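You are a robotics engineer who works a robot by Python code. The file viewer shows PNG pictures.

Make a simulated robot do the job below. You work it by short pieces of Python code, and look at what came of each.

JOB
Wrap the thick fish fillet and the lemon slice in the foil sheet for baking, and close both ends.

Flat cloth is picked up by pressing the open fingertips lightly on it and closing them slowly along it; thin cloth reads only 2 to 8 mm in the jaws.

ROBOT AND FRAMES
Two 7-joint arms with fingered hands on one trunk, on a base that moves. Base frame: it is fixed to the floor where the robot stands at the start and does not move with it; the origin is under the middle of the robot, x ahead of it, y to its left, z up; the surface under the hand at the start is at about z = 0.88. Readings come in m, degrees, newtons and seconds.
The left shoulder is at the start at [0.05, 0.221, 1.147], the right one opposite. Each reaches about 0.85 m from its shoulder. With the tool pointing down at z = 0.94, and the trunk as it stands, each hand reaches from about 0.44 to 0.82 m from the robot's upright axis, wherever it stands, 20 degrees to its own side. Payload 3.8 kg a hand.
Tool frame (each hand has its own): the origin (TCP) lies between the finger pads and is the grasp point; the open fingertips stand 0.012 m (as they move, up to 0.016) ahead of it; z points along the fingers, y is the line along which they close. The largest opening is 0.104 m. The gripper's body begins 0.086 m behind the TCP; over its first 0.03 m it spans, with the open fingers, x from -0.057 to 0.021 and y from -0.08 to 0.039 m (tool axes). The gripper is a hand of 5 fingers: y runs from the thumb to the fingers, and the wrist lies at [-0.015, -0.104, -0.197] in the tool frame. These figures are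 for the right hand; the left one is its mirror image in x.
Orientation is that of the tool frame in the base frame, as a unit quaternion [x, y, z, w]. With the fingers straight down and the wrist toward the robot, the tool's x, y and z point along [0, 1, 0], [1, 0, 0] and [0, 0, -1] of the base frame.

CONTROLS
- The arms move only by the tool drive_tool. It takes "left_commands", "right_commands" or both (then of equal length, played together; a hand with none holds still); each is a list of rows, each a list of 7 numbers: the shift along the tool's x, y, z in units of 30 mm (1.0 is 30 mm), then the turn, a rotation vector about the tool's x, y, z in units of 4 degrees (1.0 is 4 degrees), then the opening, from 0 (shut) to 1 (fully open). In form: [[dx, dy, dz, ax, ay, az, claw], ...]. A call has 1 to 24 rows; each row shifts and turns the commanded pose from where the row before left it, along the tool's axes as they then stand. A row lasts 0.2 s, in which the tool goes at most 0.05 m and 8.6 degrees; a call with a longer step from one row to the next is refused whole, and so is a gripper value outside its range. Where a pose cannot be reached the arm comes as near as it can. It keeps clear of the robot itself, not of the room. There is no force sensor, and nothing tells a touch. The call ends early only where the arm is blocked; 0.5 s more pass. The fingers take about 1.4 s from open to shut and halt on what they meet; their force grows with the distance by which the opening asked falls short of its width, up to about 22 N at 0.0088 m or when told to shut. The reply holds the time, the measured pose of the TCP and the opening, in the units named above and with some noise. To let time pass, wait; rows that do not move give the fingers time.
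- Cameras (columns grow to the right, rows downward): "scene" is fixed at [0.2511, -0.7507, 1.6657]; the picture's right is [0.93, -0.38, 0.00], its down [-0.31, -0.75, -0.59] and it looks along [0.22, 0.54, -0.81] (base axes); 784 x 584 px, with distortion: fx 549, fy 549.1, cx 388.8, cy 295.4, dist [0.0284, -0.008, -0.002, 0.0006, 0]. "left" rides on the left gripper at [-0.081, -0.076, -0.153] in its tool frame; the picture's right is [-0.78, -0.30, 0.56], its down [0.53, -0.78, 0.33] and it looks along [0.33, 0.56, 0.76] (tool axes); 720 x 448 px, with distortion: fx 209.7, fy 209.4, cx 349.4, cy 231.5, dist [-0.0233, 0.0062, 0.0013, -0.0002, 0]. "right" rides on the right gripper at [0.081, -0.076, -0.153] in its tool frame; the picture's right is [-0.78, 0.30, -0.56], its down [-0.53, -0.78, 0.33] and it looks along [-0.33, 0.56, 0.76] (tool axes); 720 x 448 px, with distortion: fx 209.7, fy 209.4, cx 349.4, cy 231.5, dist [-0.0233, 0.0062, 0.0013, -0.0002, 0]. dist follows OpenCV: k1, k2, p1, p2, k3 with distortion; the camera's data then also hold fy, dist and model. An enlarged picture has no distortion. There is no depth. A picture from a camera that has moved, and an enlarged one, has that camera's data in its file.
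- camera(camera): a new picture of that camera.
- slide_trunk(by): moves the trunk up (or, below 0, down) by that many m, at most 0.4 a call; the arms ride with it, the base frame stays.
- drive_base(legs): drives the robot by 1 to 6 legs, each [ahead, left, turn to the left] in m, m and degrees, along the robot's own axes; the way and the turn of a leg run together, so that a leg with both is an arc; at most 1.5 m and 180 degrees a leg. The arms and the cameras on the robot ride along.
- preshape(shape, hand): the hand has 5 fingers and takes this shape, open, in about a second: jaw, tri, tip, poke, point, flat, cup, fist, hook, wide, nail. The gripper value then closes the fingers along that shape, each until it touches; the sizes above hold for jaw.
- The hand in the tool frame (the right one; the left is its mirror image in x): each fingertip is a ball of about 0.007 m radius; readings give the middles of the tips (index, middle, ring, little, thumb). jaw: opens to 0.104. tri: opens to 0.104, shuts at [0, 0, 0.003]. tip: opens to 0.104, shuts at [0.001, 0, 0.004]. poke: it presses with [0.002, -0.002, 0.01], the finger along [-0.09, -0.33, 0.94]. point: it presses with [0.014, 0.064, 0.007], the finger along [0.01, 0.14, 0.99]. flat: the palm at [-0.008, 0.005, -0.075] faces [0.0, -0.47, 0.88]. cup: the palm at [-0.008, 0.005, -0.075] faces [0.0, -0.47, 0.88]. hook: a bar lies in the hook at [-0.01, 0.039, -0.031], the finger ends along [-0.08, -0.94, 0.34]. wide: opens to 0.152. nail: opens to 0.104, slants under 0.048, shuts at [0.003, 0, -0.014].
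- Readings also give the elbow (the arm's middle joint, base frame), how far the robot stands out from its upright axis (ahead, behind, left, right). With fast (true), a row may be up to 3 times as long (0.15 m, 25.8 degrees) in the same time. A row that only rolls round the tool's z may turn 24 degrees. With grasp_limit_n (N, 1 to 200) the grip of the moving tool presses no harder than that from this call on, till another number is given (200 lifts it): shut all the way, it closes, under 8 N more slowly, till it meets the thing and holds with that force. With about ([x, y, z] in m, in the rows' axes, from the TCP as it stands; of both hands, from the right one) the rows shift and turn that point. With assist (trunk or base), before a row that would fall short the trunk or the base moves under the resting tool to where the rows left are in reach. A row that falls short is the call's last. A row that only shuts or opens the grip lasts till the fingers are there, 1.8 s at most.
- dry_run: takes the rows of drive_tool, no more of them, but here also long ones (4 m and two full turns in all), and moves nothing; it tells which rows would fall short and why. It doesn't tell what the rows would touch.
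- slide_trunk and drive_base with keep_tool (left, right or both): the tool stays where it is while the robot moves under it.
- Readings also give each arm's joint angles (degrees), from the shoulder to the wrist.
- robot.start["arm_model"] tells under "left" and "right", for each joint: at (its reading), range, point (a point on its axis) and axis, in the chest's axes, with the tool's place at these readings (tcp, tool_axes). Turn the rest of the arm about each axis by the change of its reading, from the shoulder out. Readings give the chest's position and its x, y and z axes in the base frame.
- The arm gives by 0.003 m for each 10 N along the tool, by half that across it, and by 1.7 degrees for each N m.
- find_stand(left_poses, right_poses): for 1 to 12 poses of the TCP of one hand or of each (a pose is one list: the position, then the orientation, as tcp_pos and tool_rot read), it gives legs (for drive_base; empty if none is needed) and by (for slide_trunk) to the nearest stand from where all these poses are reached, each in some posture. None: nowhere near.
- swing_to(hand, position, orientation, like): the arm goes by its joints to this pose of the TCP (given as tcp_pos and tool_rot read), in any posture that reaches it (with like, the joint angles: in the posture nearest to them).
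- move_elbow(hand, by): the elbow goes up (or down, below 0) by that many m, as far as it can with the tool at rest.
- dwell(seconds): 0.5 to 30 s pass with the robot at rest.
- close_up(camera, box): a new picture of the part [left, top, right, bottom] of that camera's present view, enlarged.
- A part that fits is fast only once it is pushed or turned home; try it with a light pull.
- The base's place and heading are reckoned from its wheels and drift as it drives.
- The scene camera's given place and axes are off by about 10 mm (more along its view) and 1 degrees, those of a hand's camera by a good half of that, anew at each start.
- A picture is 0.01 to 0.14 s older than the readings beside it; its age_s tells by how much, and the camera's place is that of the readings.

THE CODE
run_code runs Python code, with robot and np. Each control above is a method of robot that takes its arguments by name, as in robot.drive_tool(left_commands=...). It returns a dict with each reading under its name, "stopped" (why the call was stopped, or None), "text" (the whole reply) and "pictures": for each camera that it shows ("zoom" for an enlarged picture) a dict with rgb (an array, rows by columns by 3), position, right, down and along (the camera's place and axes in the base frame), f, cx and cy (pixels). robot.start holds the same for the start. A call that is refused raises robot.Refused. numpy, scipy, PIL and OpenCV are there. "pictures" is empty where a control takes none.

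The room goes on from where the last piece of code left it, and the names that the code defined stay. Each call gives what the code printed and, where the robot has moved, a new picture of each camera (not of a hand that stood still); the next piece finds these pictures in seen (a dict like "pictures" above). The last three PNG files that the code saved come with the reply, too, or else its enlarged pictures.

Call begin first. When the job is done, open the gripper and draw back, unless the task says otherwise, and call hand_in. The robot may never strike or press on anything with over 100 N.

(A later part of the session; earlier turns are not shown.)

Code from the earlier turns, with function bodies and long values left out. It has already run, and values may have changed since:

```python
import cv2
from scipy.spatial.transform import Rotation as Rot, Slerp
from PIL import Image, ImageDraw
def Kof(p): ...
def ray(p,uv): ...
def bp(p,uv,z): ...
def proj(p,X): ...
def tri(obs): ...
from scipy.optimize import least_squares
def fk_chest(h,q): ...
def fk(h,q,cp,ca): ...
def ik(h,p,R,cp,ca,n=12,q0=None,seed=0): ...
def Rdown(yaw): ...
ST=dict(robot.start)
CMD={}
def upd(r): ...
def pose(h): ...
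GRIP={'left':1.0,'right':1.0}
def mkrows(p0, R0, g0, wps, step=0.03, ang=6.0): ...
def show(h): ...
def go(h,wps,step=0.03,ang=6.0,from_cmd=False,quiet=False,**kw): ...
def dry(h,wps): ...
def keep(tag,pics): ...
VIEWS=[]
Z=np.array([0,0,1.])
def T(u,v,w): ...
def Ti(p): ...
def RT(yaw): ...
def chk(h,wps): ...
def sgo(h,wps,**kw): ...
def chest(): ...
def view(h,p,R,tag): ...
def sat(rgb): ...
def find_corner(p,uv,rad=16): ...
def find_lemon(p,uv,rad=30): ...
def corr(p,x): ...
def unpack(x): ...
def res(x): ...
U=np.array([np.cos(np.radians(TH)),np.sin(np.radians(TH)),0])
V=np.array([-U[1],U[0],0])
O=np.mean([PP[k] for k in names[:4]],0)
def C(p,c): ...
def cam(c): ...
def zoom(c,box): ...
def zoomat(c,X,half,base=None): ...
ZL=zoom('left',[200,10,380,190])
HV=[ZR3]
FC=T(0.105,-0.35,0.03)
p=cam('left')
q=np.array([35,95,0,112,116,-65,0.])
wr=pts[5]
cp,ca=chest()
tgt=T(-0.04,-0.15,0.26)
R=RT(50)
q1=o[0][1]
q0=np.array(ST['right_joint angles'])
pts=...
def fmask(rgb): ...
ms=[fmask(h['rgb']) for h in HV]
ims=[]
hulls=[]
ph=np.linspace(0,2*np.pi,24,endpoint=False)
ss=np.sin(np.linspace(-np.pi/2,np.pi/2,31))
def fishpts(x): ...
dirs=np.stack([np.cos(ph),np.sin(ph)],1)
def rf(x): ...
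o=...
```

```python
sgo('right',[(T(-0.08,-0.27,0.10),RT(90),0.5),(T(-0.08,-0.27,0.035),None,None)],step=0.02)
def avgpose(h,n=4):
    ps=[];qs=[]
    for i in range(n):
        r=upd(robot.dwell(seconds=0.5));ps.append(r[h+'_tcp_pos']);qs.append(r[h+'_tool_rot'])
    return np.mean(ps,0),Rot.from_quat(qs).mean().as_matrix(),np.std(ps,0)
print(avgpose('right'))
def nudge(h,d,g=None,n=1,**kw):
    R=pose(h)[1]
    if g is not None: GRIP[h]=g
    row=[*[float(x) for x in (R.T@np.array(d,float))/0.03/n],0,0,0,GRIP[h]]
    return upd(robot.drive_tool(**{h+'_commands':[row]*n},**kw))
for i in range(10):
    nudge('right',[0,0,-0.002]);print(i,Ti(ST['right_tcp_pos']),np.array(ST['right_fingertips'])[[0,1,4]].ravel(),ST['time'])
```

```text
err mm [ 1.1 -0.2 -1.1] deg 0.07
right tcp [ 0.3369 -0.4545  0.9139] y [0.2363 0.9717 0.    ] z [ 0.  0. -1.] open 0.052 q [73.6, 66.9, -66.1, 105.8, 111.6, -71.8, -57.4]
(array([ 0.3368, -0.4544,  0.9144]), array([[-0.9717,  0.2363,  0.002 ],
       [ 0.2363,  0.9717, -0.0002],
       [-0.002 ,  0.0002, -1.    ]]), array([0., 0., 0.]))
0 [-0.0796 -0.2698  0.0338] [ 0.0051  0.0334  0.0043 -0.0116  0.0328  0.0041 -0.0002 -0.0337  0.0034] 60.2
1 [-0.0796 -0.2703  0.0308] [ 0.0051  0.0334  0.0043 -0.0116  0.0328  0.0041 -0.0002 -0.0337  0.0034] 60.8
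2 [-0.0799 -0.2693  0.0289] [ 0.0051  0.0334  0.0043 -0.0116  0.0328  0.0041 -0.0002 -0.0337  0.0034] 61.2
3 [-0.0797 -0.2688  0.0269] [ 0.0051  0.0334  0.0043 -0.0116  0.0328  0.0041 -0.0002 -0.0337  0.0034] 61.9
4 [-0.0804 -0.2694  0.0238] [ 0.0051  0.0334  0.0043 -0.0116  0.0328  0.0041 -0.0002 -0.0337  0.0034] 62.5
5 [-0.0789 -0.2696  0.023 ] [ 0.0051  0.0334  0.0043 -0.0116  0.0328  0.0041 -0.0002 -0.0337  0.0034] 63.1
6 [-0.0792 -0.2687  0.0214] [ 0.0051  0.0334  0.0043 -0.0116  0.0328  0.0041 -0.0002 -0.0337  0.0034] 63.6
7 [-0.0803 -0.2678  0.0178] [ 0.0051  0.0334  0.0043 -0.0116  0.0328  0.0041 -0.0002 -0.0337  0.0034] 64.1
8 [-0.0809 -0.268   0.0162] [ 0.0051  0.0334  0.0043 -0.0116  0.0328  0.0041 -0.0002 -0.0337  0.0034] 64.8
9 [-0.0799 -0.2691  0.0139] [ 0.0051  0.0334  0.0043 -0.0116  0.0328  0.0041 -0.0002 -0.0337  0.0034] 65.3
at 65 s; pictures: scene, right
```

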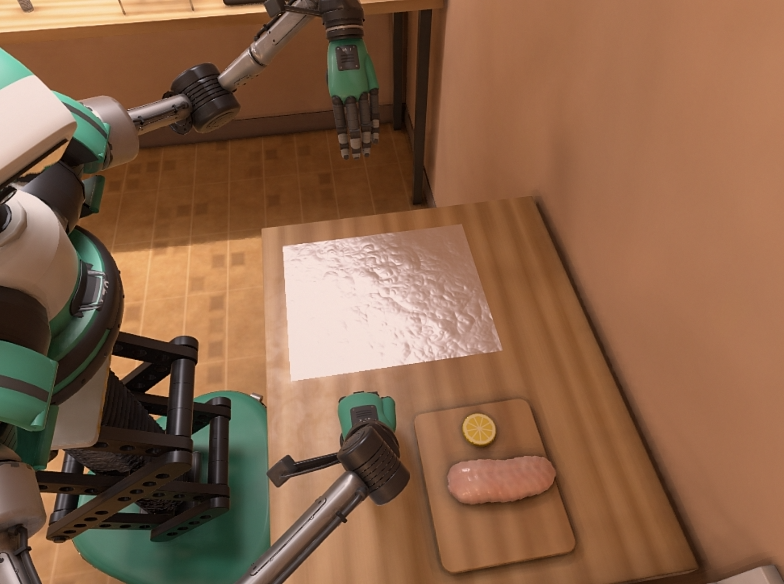

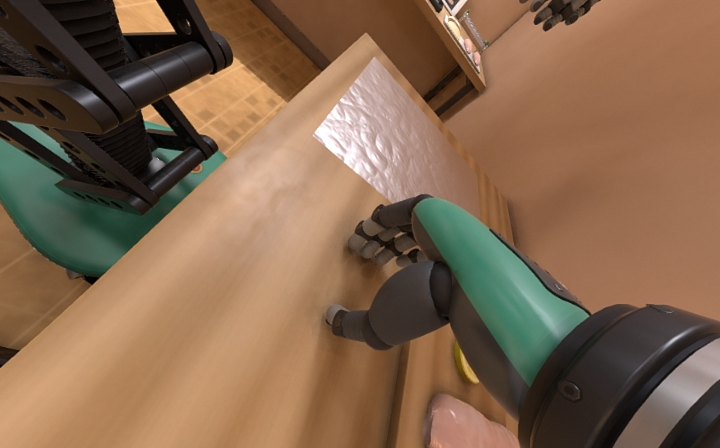

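```python
for i in range(8):
    nudge('right',[0,0,-0.001]);print(i,Ti(ST['right_tcp_pos']),np.array(ST['right_fingertips'])[[0,1,4]].ravel(),ST['right_opening'],ST['right_joint angles'])
```

```text
0 [-0.0813 -0.2682  0.0135] [ 0.0051  0.0334  0.0043 -0.0116  0.0328  0.0041 -0.0002 -0.0337  0.0034] 0.052 [73.3, 67.1, -69.3, 105.8, 111.2, -68.8, -59.0]
1 [-0.0812 -0.2682  0.0134] [ 0.0051  0.0334  0.0043 -0.0116  0.0328  0.0041 -0.0002 -0.0337  0.0034] 0.052 [73.3, 67.1, -69.3, 105.8, 111.2, -68.8, -59.0]
2 [-0.0814 -0.2688  0.0113] [ 0.0051  0.0334  0.0043 -0.0116  0.0328  0.0041 -0.0002 -0.0337  0.0034] 0.052 [73.2, 67.2, -69.3, 105.9, 111.2, -68.7, -59.0]
3 [-0.0814 -0.2689  0.0111] [ 0.0051  0.0334  0.0043 -0.0116  0.0328  0.0041 -0.0002 -0.0337  0.0034] 0.0521 [73.1, 67.2, -69.3, 105.9, 111.2, -68.6, -59.2]
4 [-0.0814 -0.2689  0.011 ] [ 0.0051  0.0334  0.0043 -0.0116  0.0328  0.0041 -0.0002 -0.0337  0.0034] 0.0522 [73.0, 67.2, -69.2, 105.8, 111.3, -68.6, -59.3]
5 [-0.0814 -0.269   0.0109] [ 0.0051  0.0334  0.0043 -0.0116  0.0328  0.0041 -0.0002 -0.0337  0.0034] 0.0522 [73.0, 67.3, -69.2, 105.8, 111.3, -68.5, -59.4]
6 [-0.0815 -0.2688  0.0118] [ 0.0051  0.0334  0.0043 -0.0116  0.0328  0.0041 -0.0002 -0.0337  0.0034] 0.0519 [73.0, 67.1, -69.2, 105.5, 111.3, -68.7, -59.4]
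7 [-0.0794 -0.2684  0.0121] [ 0.0051  0.0334  0.0043 -0.0108  0.032   0.0043  0.0009 -0.0335  0.0026] 0.0522 [73.1, 67.0, -69.2, 105.6, 111.0, -68.6, -59.1]
at 69 s; pictures: scene
```

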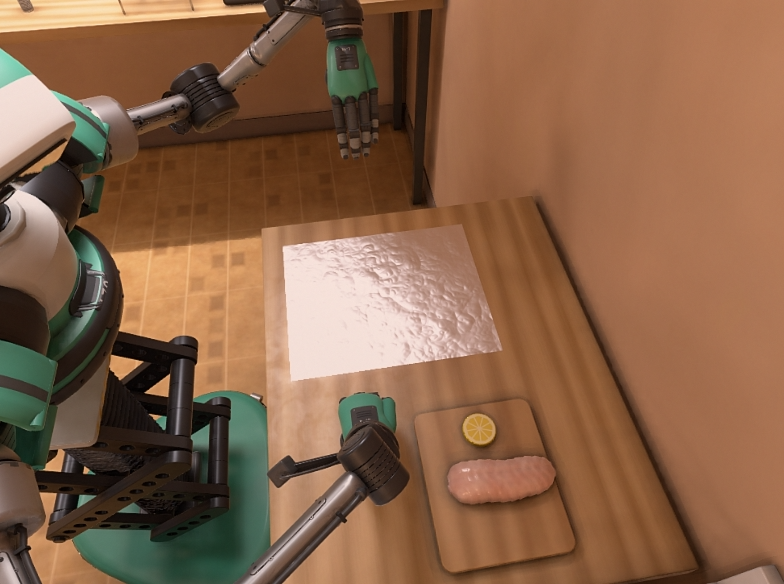

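```python
nudge('right',[0,0,0.03],n=2);print(Ti(ST['right_tcp_pos']))
sgo('right',[(T(-0.08,-0.27,0.12),RT(90),0.9)])
chk('right',[(T(0.095,-0.356,0.12),RT(88),None),(T(0.095,-0.356,0.025),None,None)])
print(chk('right',[(T(0.095,-0.356,0.12),RT(88),None),(T(0.095,-0.356,0.025),None,None),(T(0.095,-0.356,0.10),None,None),(T(-0.012,0,0.10),RT(90),None),(T(-0.012,0,0.012),None,None)]))
```

```text
[-0.0815 -0.2698  0.0374]
err mm [1.2 2.1 0.7] deg 0.17
right tcp [ 0.337  -0.4522  1.0007] y [0.2344 0.9721 0.0018] z [-0.0018  0.0022 -1.    ] open 0.0927 q [85.1, 66.1, -64.7, 105.2, 117.1, -80.4, -51.1]
True
at 71 s; pictures: scene, right
```

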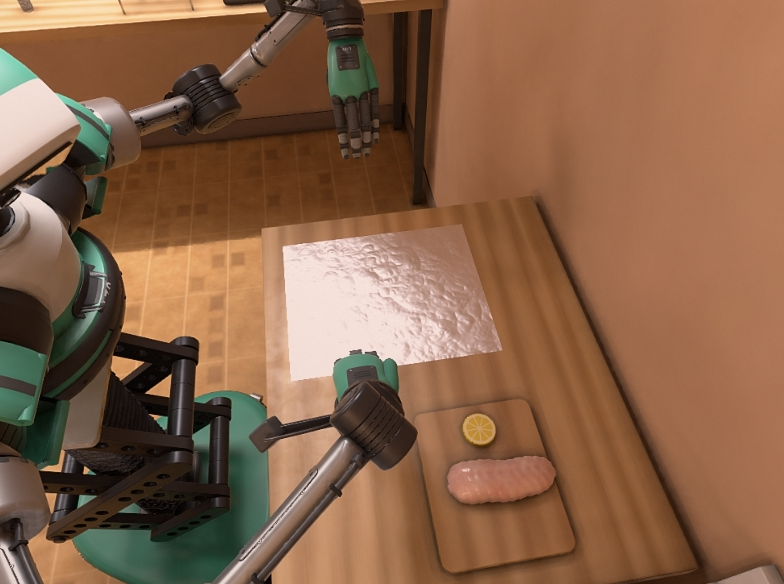

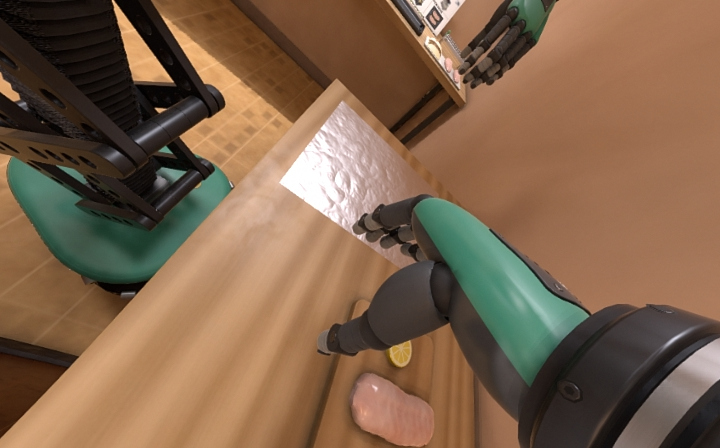

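```python
def sync(h):
    upd(robot.dwell(seconds=0.5));CMD[h]=pose(h)
def integ(p,R,rows):
    p=p.copy();R=R.copy()
    for r in rows:
        p=p+R@np.array(r[:3])*0.03;R=R@Rot.from_rotvec(np.radians(np.array(r[3:6])*4)).as_matrix()
    return p,R
def rep(h):
    pm,Rm=pose(h);p,R=CMD[h]
    print(h,'tcp',Ti(pm),'err mm',np.round((Ti(pm)-Ti(p))*1000,1),'deg',round(np.degrees(Rot.from_matrix(R.T@Rm).magnitude()),1),'open',ST[h+'_opening'],'q',np.round(ST[h+'_joint angles']).astype(int).tolist(),'t',ST['time'])
def play(rowsd,check=True,quiet=False,**kw):
    n=max(len(v) for v in rowsd.values())
    for h in rowsd:
        rowsd[h]=rowsd[h]+[[0.,0,0,0,0,0,rowsd[h][-1][6]]]*(n-len(rowsd[h]))
    for i in range(0,n,24):
        a={h+'_commands':v[i:i+24] for h,v in rowsd.items()}
        if check:
            d=robot.dry_run(**a)
            if 'every row is in reach' not in d['text']:
                print(d['text'][:800]);raise RuntimeError('not reachable')
        r=upd(robot.drive_tool(**a,**kw))
        for h,v in rowsd.items():
            CMD[h]=integ(*CMD[h],v[i:i+24]);GRIP[h]=v[i:i+24][-1][6]
        if r.get('stopped'):
            print(r['text'][:300])
            for h in rowsd: sync(h)
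            raise RuntimeError('stopped')
    if not quiet:
        for h in rowsd: rep(h)
    return r
def mv(h,wps,step=0.025,ang=5.0,**kw):
    rows,_=mkrows(*CMD[h],GRIP[h],wps,step,ang);return play({h:rows},**kw)
def mv2(wl,wr,step=0.025,ang=5.0,**kw):
    return play({'left':mkrows(*CMD['left'],GRIP['left'],wl,step,ang)[0],'right':mkrows(*CMD['right'],GRIP['right'],wr,step,ang)[0]},**kw)
def tips(h):
    p,R=pose(h);return Ti(p+np.array(ST[h+'_fingertips'])@R.T)
def op(m): return float(np.clip(m/0.104,0,1))
sync('left');sync('right')
mv('right',[(T(0.098,-0.363,0.12),RT(88),op(0.082))])
mv('right',[(T(0.098,-0.363,0.075),None,None)],step=0.012)
print(tips('right'))
z=zoomat('right',T(0.1,-0.35,0.03),130)
z=zoomat('left',T(0.1,-0.35,0.04),60)
```

```text
right tcp [ 0.0973 -0.3629  0.1213] err mm [-0.7  0.1  1.3] deg 0.4 open 0.0815 q [98, 31, -66, 29, 107, -100, -85] t 74.4
right tcp [ 0.0992 -0.3647  0.0746] err mm [ 1.2 -1.7 -0.4] deg 0.1 open 0.0827 q [92, 32, -66, 31, 106, -96, -87] t 75.6
[[ 0.0946 -0.3163  0.0709]
 [ 0.1116 -0.3171  0.0704]
 [ 0.128  -0.3162  0.0745]
 [ 0.1434 -0.3166  0.0894]
 [ 0.0972 -0.413   0.071 ]]
at 76 s; pictures: scene, right, 123_zoom.png, 125_zoom.png
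```

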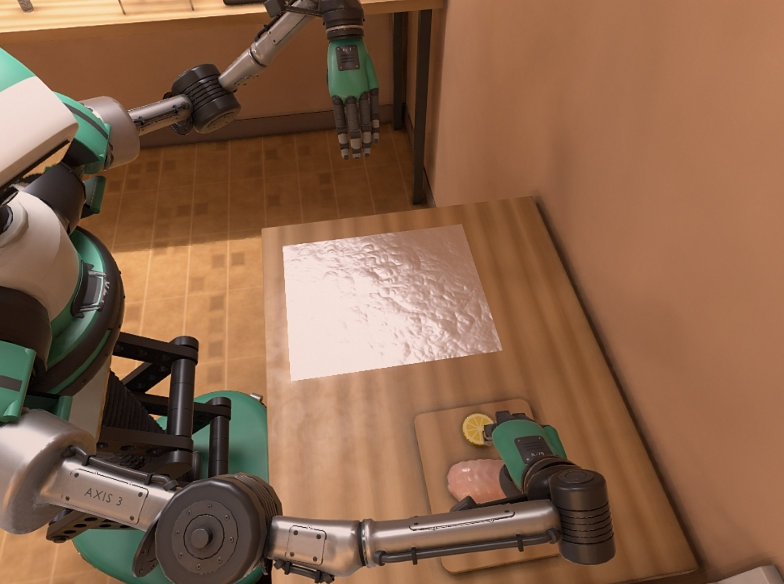

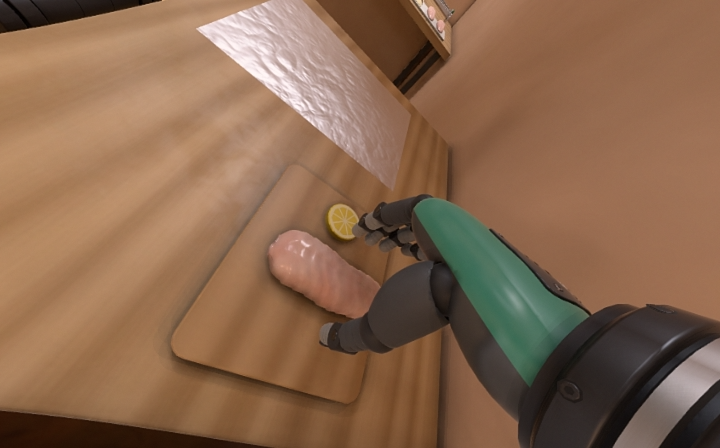

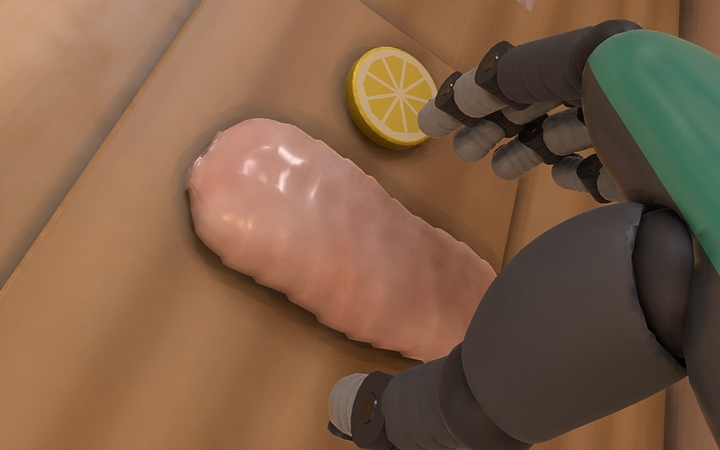

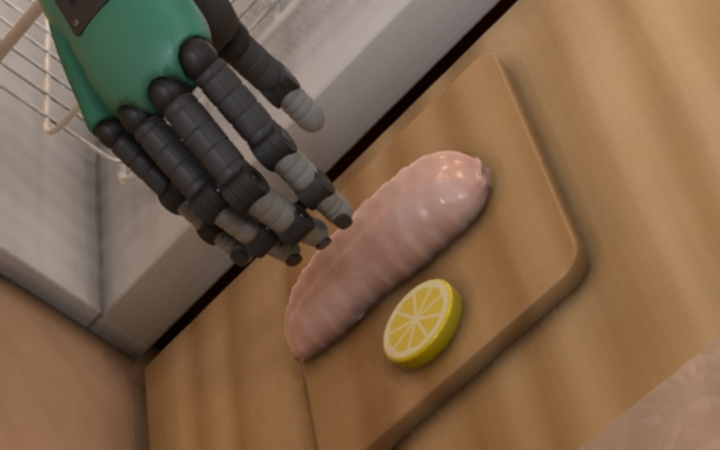

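```python
mv('right',[(T(0.098,-0.364,0.045),None,None)],step=0.01)
z=zoomat('right',T(0.1,-0.35,0.03),130)
mv('right',[(T(0.098,-0.364,0.0275),None,None)],step=0.006)
print(tips('right'))
z=zoomat('right',T(0.1,-0.35,0.03),130)
z=zoomat('left',T(0.1,-0.35,0.04),60)
```

```text
right tcp [ 0.0993 -0.3656  0.0436] err mm [ 1.3 -1.6 -1.4] deg 0.1 open 0.0827 q [90, 31, -65, 30, 106, -94, -90] t 76.8
right tcp [ 0.0975 -0.3667  0.0263] err mm [-0.5 -2.7 -1.2] deg 0.1 open 0.0827 q [88, 32, -65, 30, 105, -93, -91] t 77.7
[[ 0.0929 -0.3183  0.0226]
 [ 0.1099 -0.319   0.0221]
 [ 0.1263 -0.3182  0.0262]
 [ 0.1417 -0.3186  0.0411]
 [ 0.0956 -0.4149  0.0227]]
at 78 s; pictures: scene, right, 130_zoom.png, 134_zoom.png, 136_zoom.png
```

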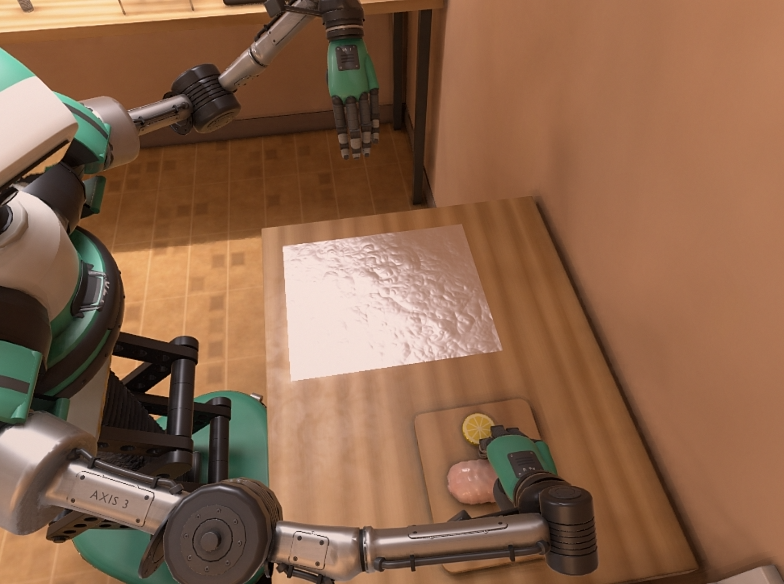

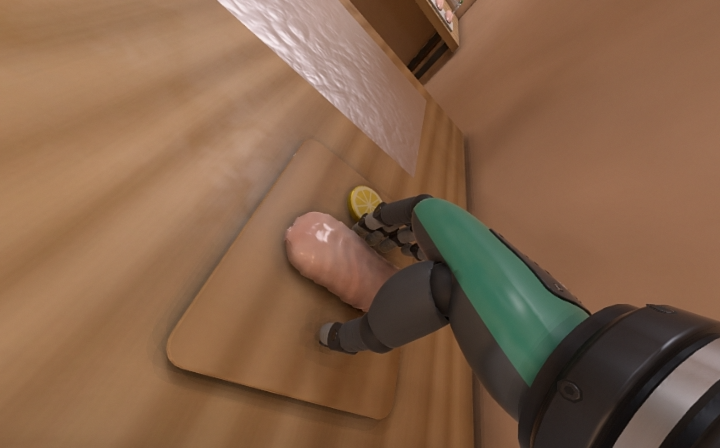

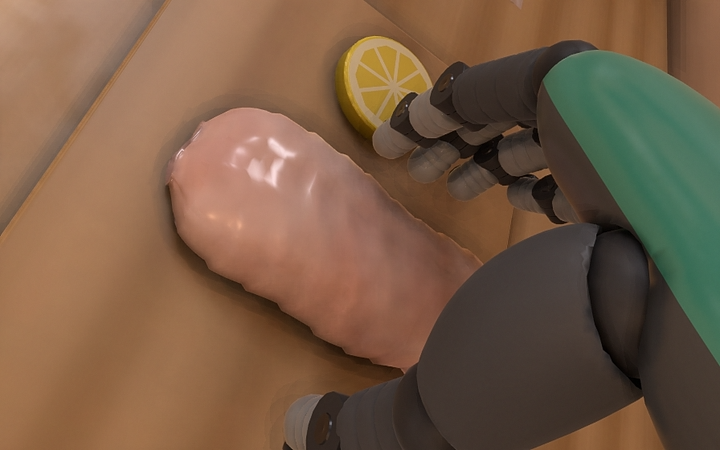

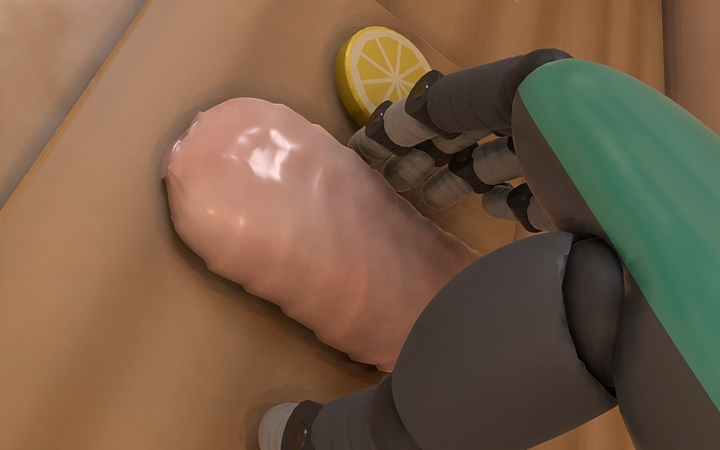

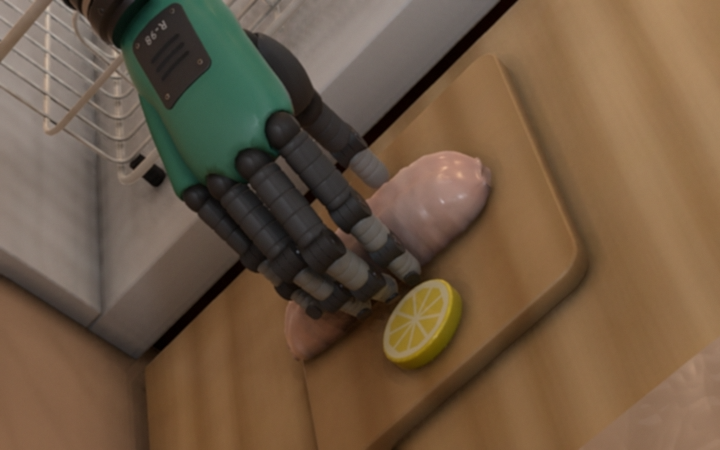

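```python
mv('right',[(T(0.098,-0.356,0.0275),None,op(0.064),4)],grasp_limit_n=6)
mv('right',[(None,None,op(0.040),5),(None,None,op(0.040),3)],grasp_limit_n=6)
print(tips('right'))
z=zoomat('right',T(0.1,-0.35,0.03),130)
mv('right',[(T(0.098,-0.356,0.055),None,None)],step=0.005)
print(tips('right'))
z=zoomat('right',T(0.1,-0.35,0.05),130)
z=zoomat('left',T(0.1,-0.35,0.05),60)
```

```text
right tcp [ 0.0984 -0.3558  0.0271] err mm [ 0.4  0.2 -0.4] deg 0.1 open 0.0674 q [88, 32, -68, 32, 108, -91, -89] t 79.0
right tcp [ 0.0983 -0.3556  0.0273] err mm [ 0.3  0.4 -0.2] deg 0.2 open 0.0495 q [88, 32, -68, 32, 108, -91, -89] t 81.1
[[ 0.0928 -0.3219  0.0241]
 [ 0.1109 -0.3231  0.0236]
 [ 0.126  -0.3257  0.0273]
 [ 0.1424 -0.3281  0.0397]
 [ 0.097  -0.3875  0.0245]]
right tcp [ 0.0991 -0.3569  0.0555] err mm [ 1.1 -0.9  0.5] deg 0.3 open 0.0409 q [90, 33, -67, 33, 108, -93, -87] t 82.6
[[ 0.0934 -0.3297  0.051 ]
 [ 0.1111 -0.3299  0.0523]
 [ 0.127  -0.3302  0.056 ]
 [ 0.1436 -0.3283  0.0668]
 [ 0.0985 -0.3842  0.0527]]
at 83 s; pictures: scene, right, 143_zoom.png, 147_zoom.png, 149_zoom.png
```

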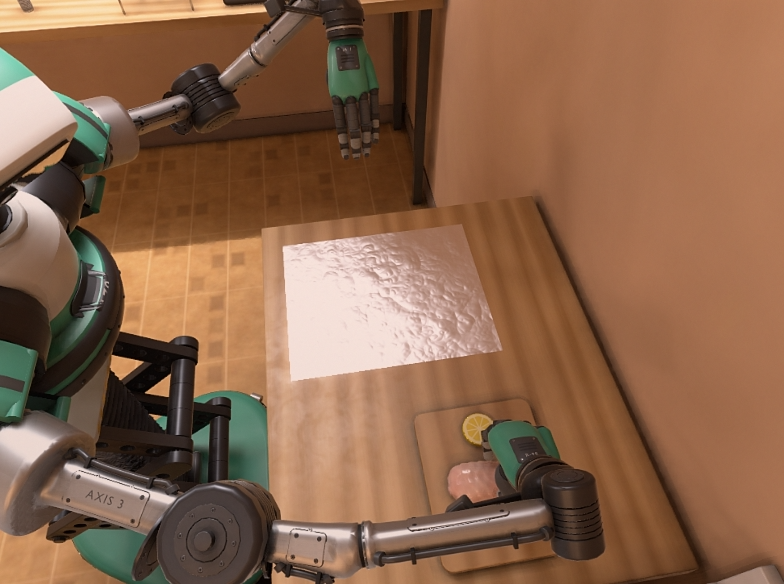

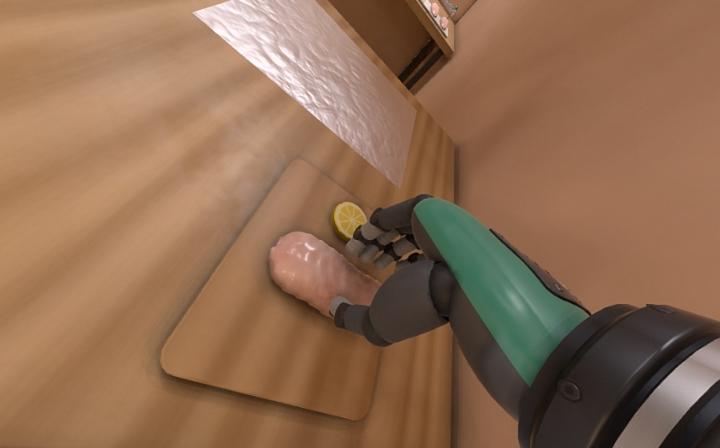

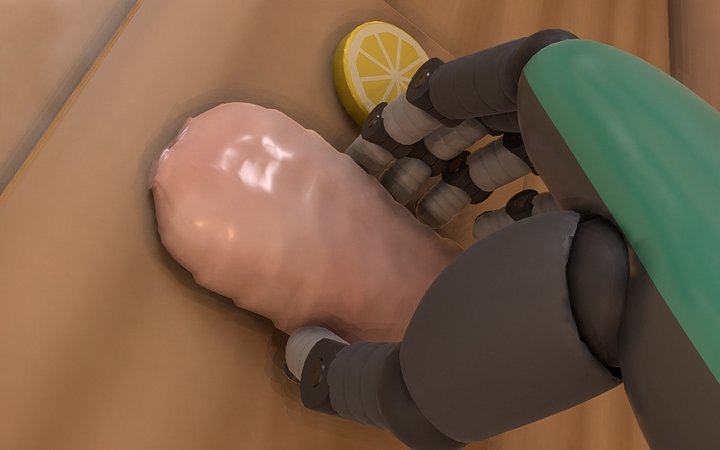

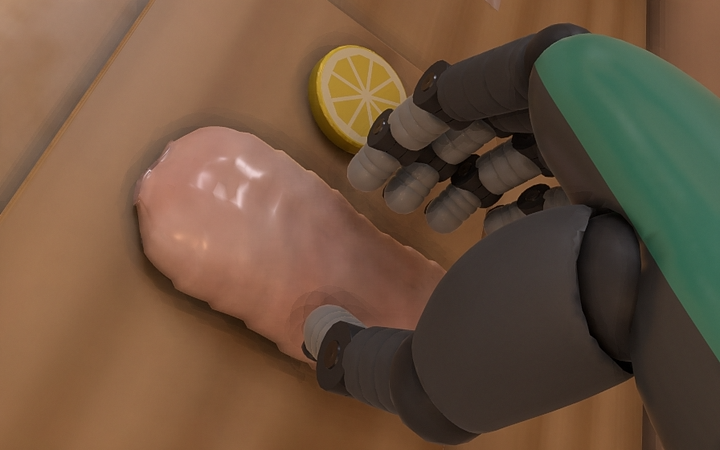

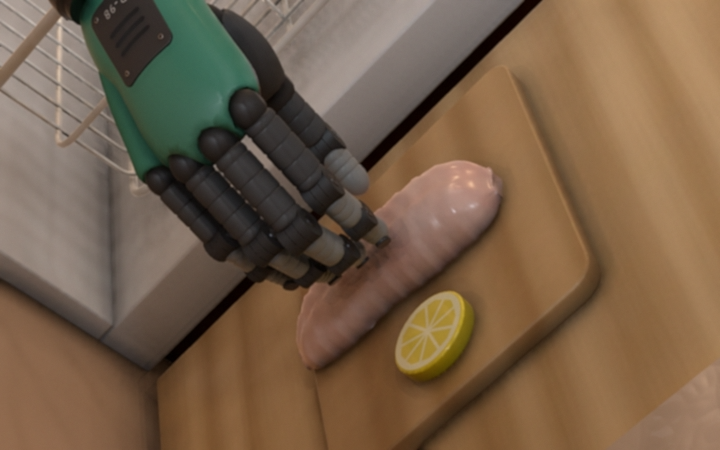

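```python
mv('right',[(T(0.098,-0.361,0.058),None,op(0.078),5),(None,None,None,2)],grasp_limit_n=200)
print(tips('right'))
mv('right',[(T(0.098,-0.362,0.0275),None,None)],step=0.006)
for w in (0.026,0.0245,0.023,0.0215,0.020):
    mv('right',[(T(0.098,-0.362,w),None,None)])
print(tips('right'))
z=zoomat('right',T(0.1,-0.35,0.03),130)
```

```text
right tcp [ 0.098  -0.3609  0.0573] err mm [ 0.   0.1 -0.7] deg 0.1 open 0.0749 q [91, 32, -67, 32, 108, -94, -88] t 84.1
[[ 0.0932 -0.3144  0.0527]
 [ 0.1108 -0.3154  0.0532]
 [ 0.1263 -0.3162  0.0564]
 [ 0.1419 -0.3176  0.0697]
 [ 0.0961 -0.4071  0.0543]]
right tcp [ 0.0991 -0.3638  0.0271] err mm [ 1.1 -1.8 -0.4] deg 0.2 open 0.0754 q [88, 31, -67, 30, 107, -92, -91] t 85.7
right tcp [ 0.0993 -0.3632  0.0263] err mm [ 1.3 -1.2  0.3] deg 0.1 open 0.0754 q [88, 31, -67, 29, 107, -92, -91] t 86.2
right tcp [ 0.0985 -0.3633  0.0232] err mm [ 0.5 -1.3 -1.3] deg 0.2 open 0.0754 q [88, 32, -67, 30, 107, -92, -91] t 86.6
right tcp [ 0.0984 -0.3624  0.0245] err mm [ 0.4 -0.4  1.5] deg 0.2 open 0.0752 q [88, 31, -67, 29, 107, -92, -91] t 87.0
right tcp [ 0.0979 -0.362   0.024 ] err mm [-0.1 -0.   2.5] deg 0.3 open 0.075 q [88, 32, -66, 30, 107, -92, -91] t 87.6
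right tcp [ 0.097  -0.3619  0.0238] err mm [-1.   0.1  3.8] deg 0.5 open 0.0749 q [88, 32, -66, 30, 107, -92, -91] t 88.3
[[ 0.0922 -0.3154  0.0196]
 [ 0.1094 -0.317   0.02  ]
 [ 0.1256 -0.3158  0.0229]
 [ 0.1412 -0.3153  0.0382]
 [ 0.0949 -0.4082  0.0197]]
at 88 s; pictures: scene, right, 166_zoom.png
```

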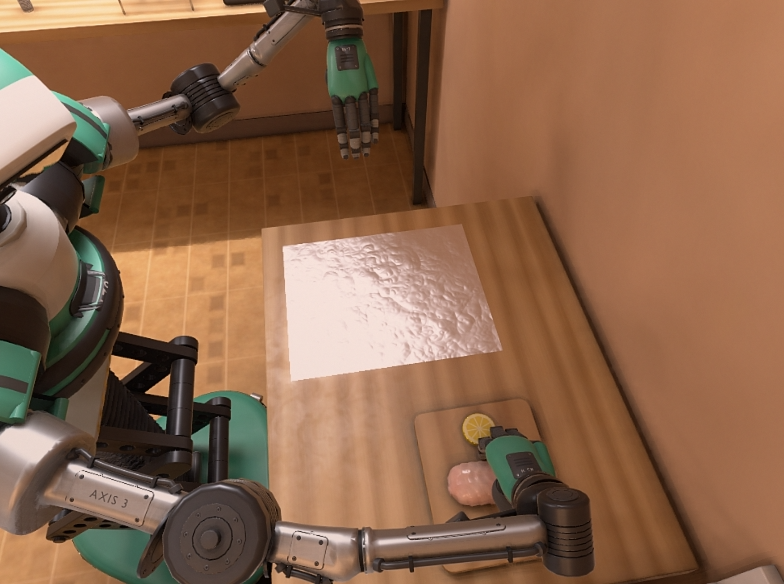

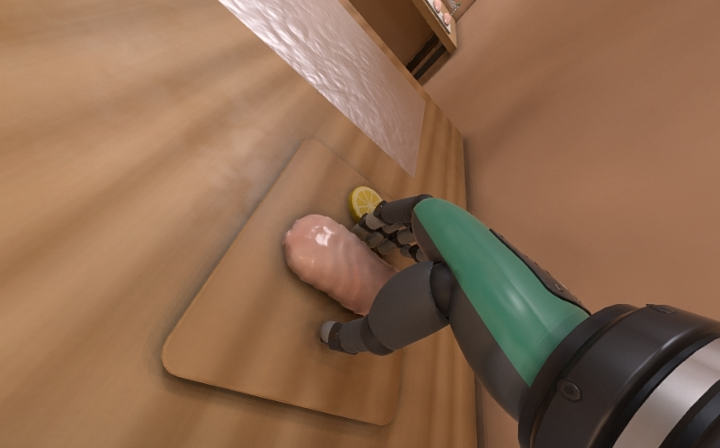

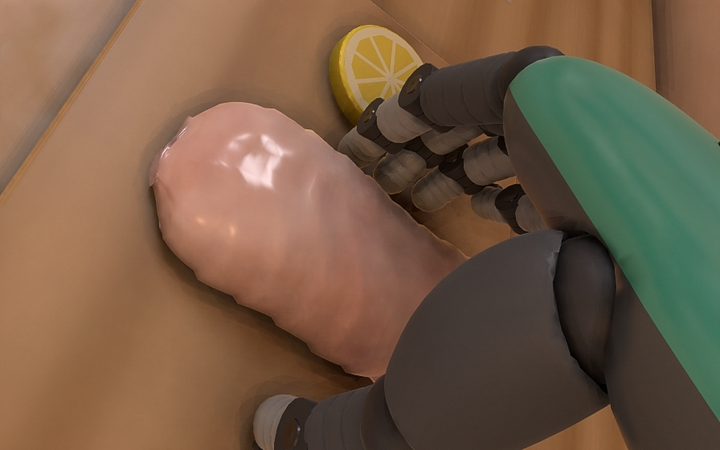

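```python
mv('right',[(T(0.098,-0.362,0.0232),None,None)])
mv('right',[(T(0.098,-0.357,0.0232),None,op(0.062),4)],grasp_limit_n=10)
mv('right',[(None,None,op(0.034),6),(None,None,None,4)],grasp_limit_n=10)
print(tips('right'))
z=zoomat('right',T(0.1,-0.35,0.03),130)
mv('right',[(T(0.098,-0.357,0.045),None,None)],step=0.004)
print(tips('right'))
z=zoomat('right',T(0.1,-0.35,0.05),130)
z=zoomat('left',T(0.1,-0.35,0.05),60)
```

```text
right tcp [ 0.0969 -0.3629  0.024 ] err mm [-1.1 -0.9  0.8] deg 0.3 open 0.0754 q [88, 32, -66, 30, 107, -92, -91] t 88.8
right tcp [ 0.0982 -0.3576  0.024 ] err mm [ 0.2 -0.6  0.8] deg 0.1 open 0.0566 q [88, 32, -66, 31, 107, -92, -90] t 90.0
right tcp [ 0.0982 -0.3578  0.0243] err mm [ 0.2 -0.8  1.1] deg 0.1 open 0.051 q [88, 32, -66, 31, 107, -92, -90] t 92.3
[[ 0.0935 -0.3238  0.0202]
 [ 0.1103 -0.3235  0.0209]
 [ 0.1265 -0.3263  0.0244]
 [ 0.1422 -0.3278  0.0354]
 [ 0.0971 -0.3898  0.0214]]
right tcp [ 0.0986 -0.3573  0.0446] err mm [ 0.6 -0.3 -0.4] deg 0.2 open 0.0504 q [89, 32, -66, 32, 106, -93, -88] t 93.9
[[ 0.0938 -0.3232  0.0405]
 [ 0.1107 -0.323   0.0411]
 [ 0.1273 -0.3246  0.0437]
 [ 0.1426 -0.3273  0.0556]
 [ 0.0975 -0.3893  0.0417]]
at 94 s; pictures: scene, right, 175_zoom.png, 179_zoom.png, 181_zoom.png
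```

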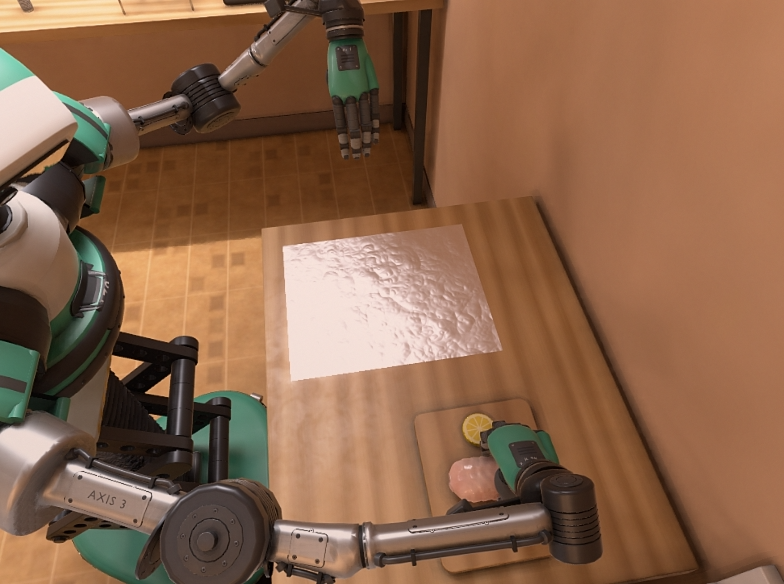

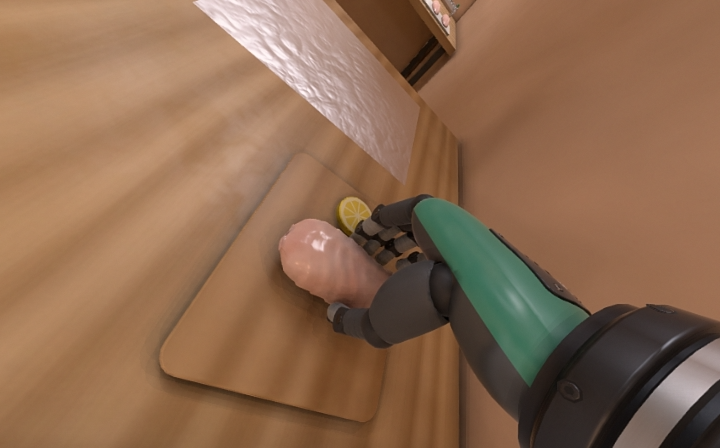

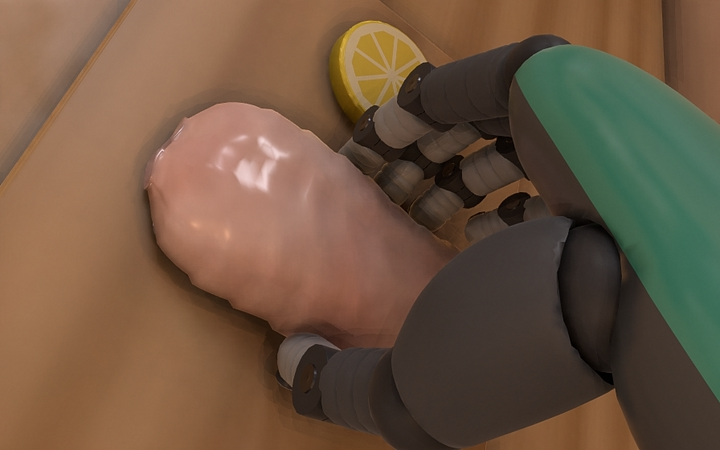

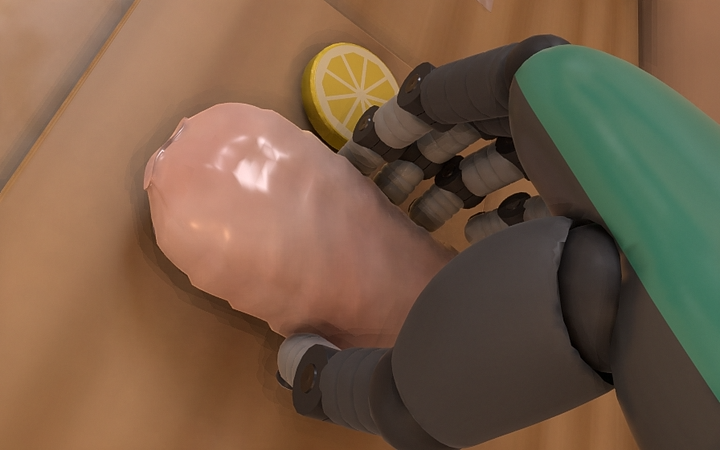

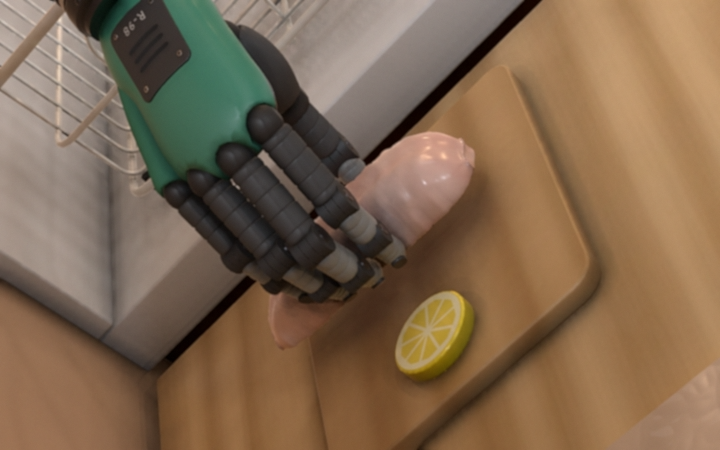

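```python
mv('right',[(T(0.098,-0.357,0.052),None,None),(T(0.06,-0.22,0.052),None,None),(T(-0.008,0.0,0.035),RT(90),None)],step=0.012)
ZS=zoom('scene',[270,200,520,386])
pl=cam('left');ZL=zoomat('left',T(0,0,0.02),110,pl)
ZR=zoomat('right',T(0,0,0.03),130)
```

```text
right tcp [-0.0088 -0.002   0.0339] err mm [-0.8 -2.  -1.1] deg 0.6 open 0.0501 q [85, 20, -76, 79, 97, -66, -37] t 101.4
at 101 s; pictures: scene, right, 187_zoom.png, 189_zoom.png, 191_zoom.png
```

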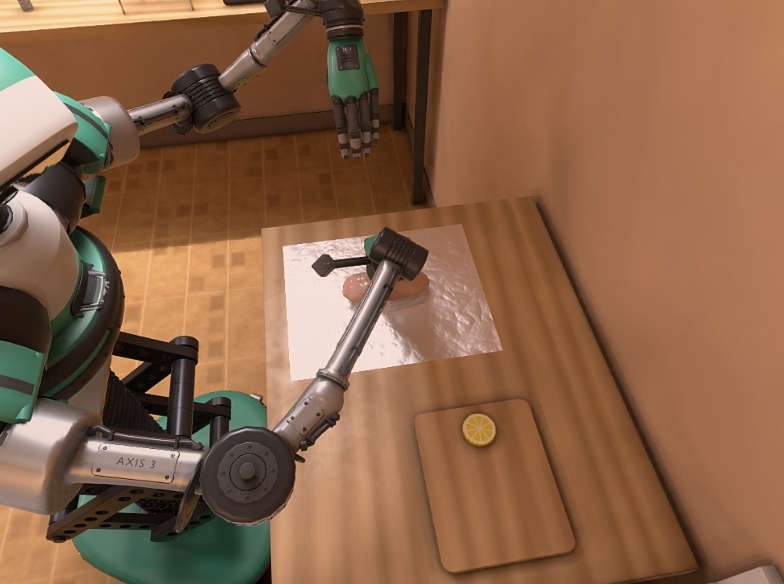

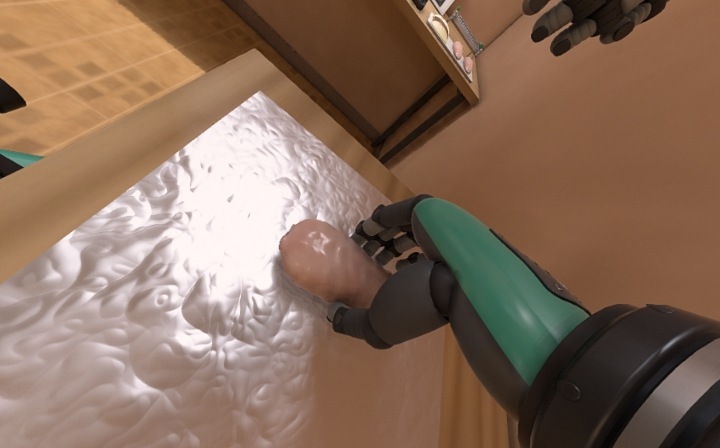

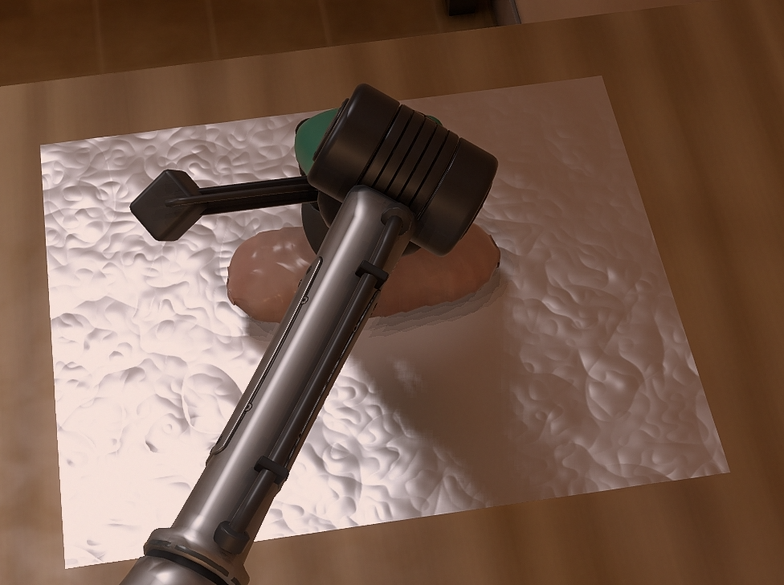

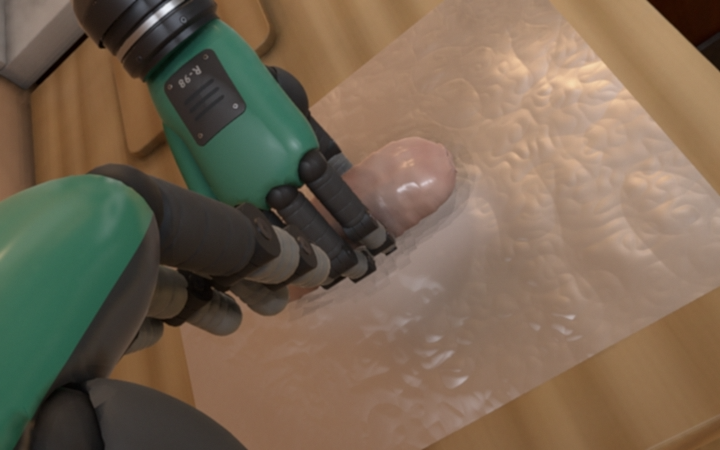

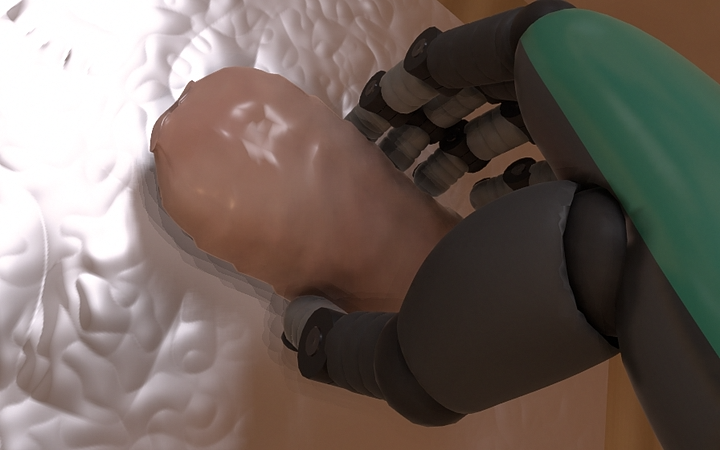

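```python
e=Ti(bp(ZS,[(228,283),(500,260)],0.88+0.034));print(e)
c=e.mean(0);a=np.degrees(np.arctan2(e[1,1]-e[0,1],e[1,0]-e[0,0]));print(c,a)
```

```text
[[-0.0738 -0.0036  0.034 ]
 [ 0.0765 -0.0125  0.034 ]]
[ 0.0013 -0.008   0.034 ] -3.393266831639049
at 101 s; pictures: none, as the robot has not moved
```

```python
mv('right',[(T(-0.009,0.004,0.025),RT(93),None)],step=0.005)
mv('right',[(T(-0.009,0.004,0.0145),None,None)],step=0.003)
mv('right',[(None,None,op(0.055),2),(None,None,op(0.075),5),(None,None,None,2)])
print(tips('right'))
mv('right',[(T(-0.009,0.004,0.07),None,None)],step=0.01)
mv('right',[(T(0.0,-0.05,0.11),None,None),(T(0.088,-0.28,0.10),RT(88),None)],grasp_limit_n=200)
ZS=zoom('scene',[270,200,520,386])
ZR=zoomat('right',T(0.095,-0.28,0.03),120)
```

```text
right tcp [-0.0114  0.0031  0.0237] err mm [-2.4 -0.9 -1.3] deg 0.3 open 0.0501 q [84, 19, -76, 77, 98, -66, -41] t 102.3
right tcp [-0.0095  0.0017  0.0131] err mm [-0.5 -2.3 -1.4] deg 0.3 open 0.0498 q [83, 19, -76, 76, 98, -66, -42] t 103.6
right tcp [-0.0097  0.0019  0.0136] err mm [-0.7 -2.1 -0.9] deg 0.3 open 0.0746 q [83, 19, -76, 76, 98, -66, -42] t 106.7
[[-0.0181  0.0455  0.0091]
 [-0.0018  0.0473  0.0095]
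 [ 0.0144  0.0482  0.0133]
 [ 0.0296  0.05    0.0274]
 [-0.0075 -0.0432  0.0109]]
right tcp [-0.0088  0.002   0.0701] err mm [ 0.2 -2.   0.1] deg 0.3 open 0.0746 q [88, 18, -74, 77, 100, -70, -39] t 108.4
right tcp [ 0.0884 -0.2814  0.1003] err mm [ 0.4 -1.4  0.3] deg 0.5 open 0.0747 q [91, 35, -66, 51, 108, -90, -71] t 111.5
at 111 s; pictures: scene, right, 203_zoom.png, 205_zoom.png
```

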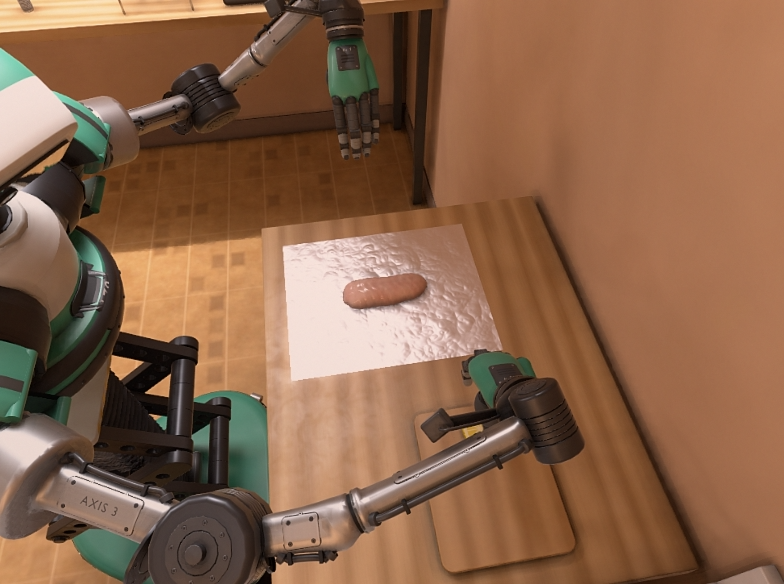

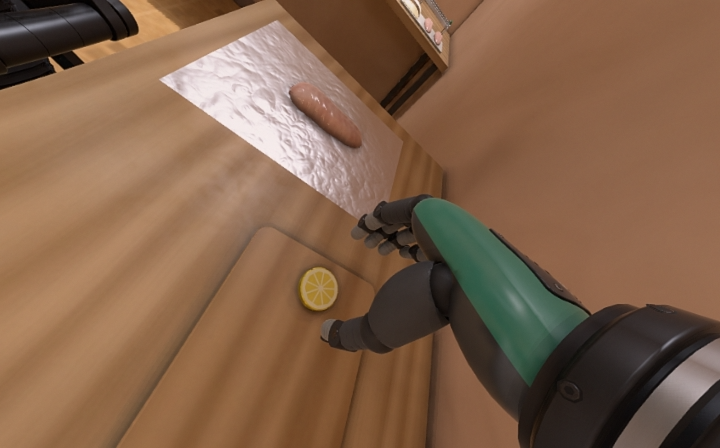

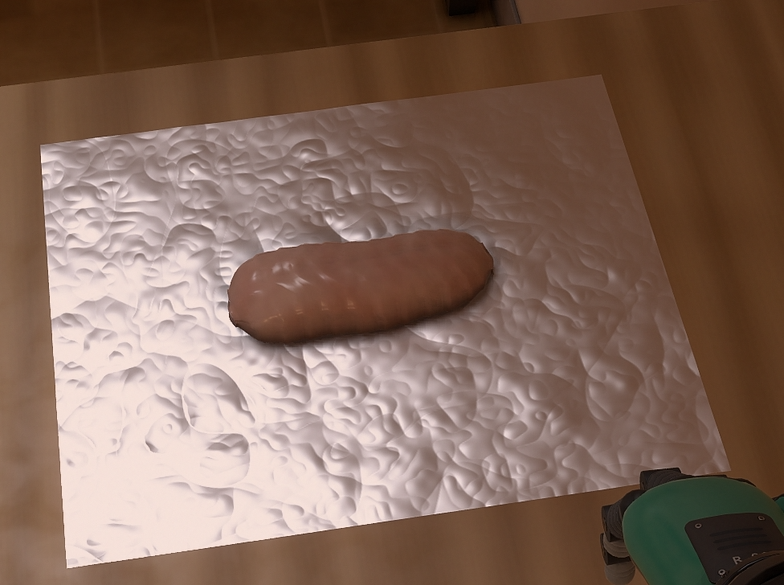

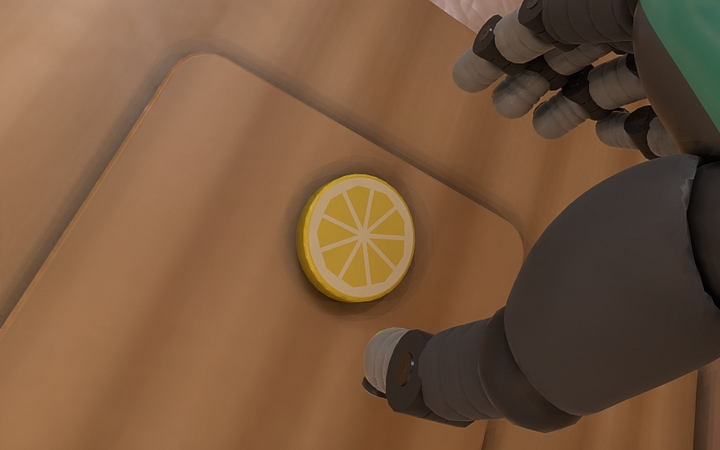

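```python
print('lemon',Ti(bp(ZR,[(362,235)],0.902)))
print('fish ends',Ti(bp(ZS,[(229,303),(493,262),(360,241),(372,334)],0.893)))
r=upd(robot.preshape(shape='tri',hand='right'));GRIP['right']=1.0
mv('right',[(T(0.094,-0.280,0.06),RT(90),op(0.062))],step=0.012)
print(tips('right'))
mv('right',[(T(0.094,-0.280,0.035),None,None)],step=0.008)
mv('right',[(T(0.094,-0.280,0.0235),None,None)],step=0.004)
print(tips('right'))
ZR=zoomat('right',T(0.095,-0.28,0.02),80)
```

```text
lemon [[ 0.0991 -0.2814  0.022 ]]
fish ends [[-0.0745 -0.0016  0.013 ]
 [ 0.0767  0.0024  0.013 ]
 [ 0.0046  0.0299  0.013 ]
 [ 0.0009 -0.0357  0.013 ]]
right tcp [ 0.0939 -0.2809  0.0592] err mm [-0.1 -0.9 -0.8] deg 0.5 open 0.0655 q [88, 32, -66, 46, 107, -89, -77] t 113.8
[[ 0.0844 -0.2416  0.0553]
 [ 0.1032 -0.2412  0.0545]
 [ 0.1194 -0.2873  0.1143]
 [ 0.1313 -0.2886  0.1206]
 [ 0.094  -0.3207  0.0567]]
right tcp [ 0.0932 -0.2805  0.0356] err mm [-0.8 -0.5  0.6] deg 0.5 open 0.0617 q [86, 32, -68, 46, 108, -87, -79] t 115.0
right tcp [ 0.0936 -0.2816  0.0246] err mm [-0.4 -1.6  1.1] deg 0.4 open 0.0616 q [85, 32, -68, 46, 108, -86, -79] t 115.9
[[ 0.0841 -0.2433  0.0202]
 [ 0.1027 -0.2437  0.0205]
 [ 0.1191 -0.2881  0.0797]
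 [ 0.1297 -0.2894  0.0865]
 [ 0.0943 -0.3205  0.0213]]
at 116 s; pictures: scene, right, 215_zoom.png
```

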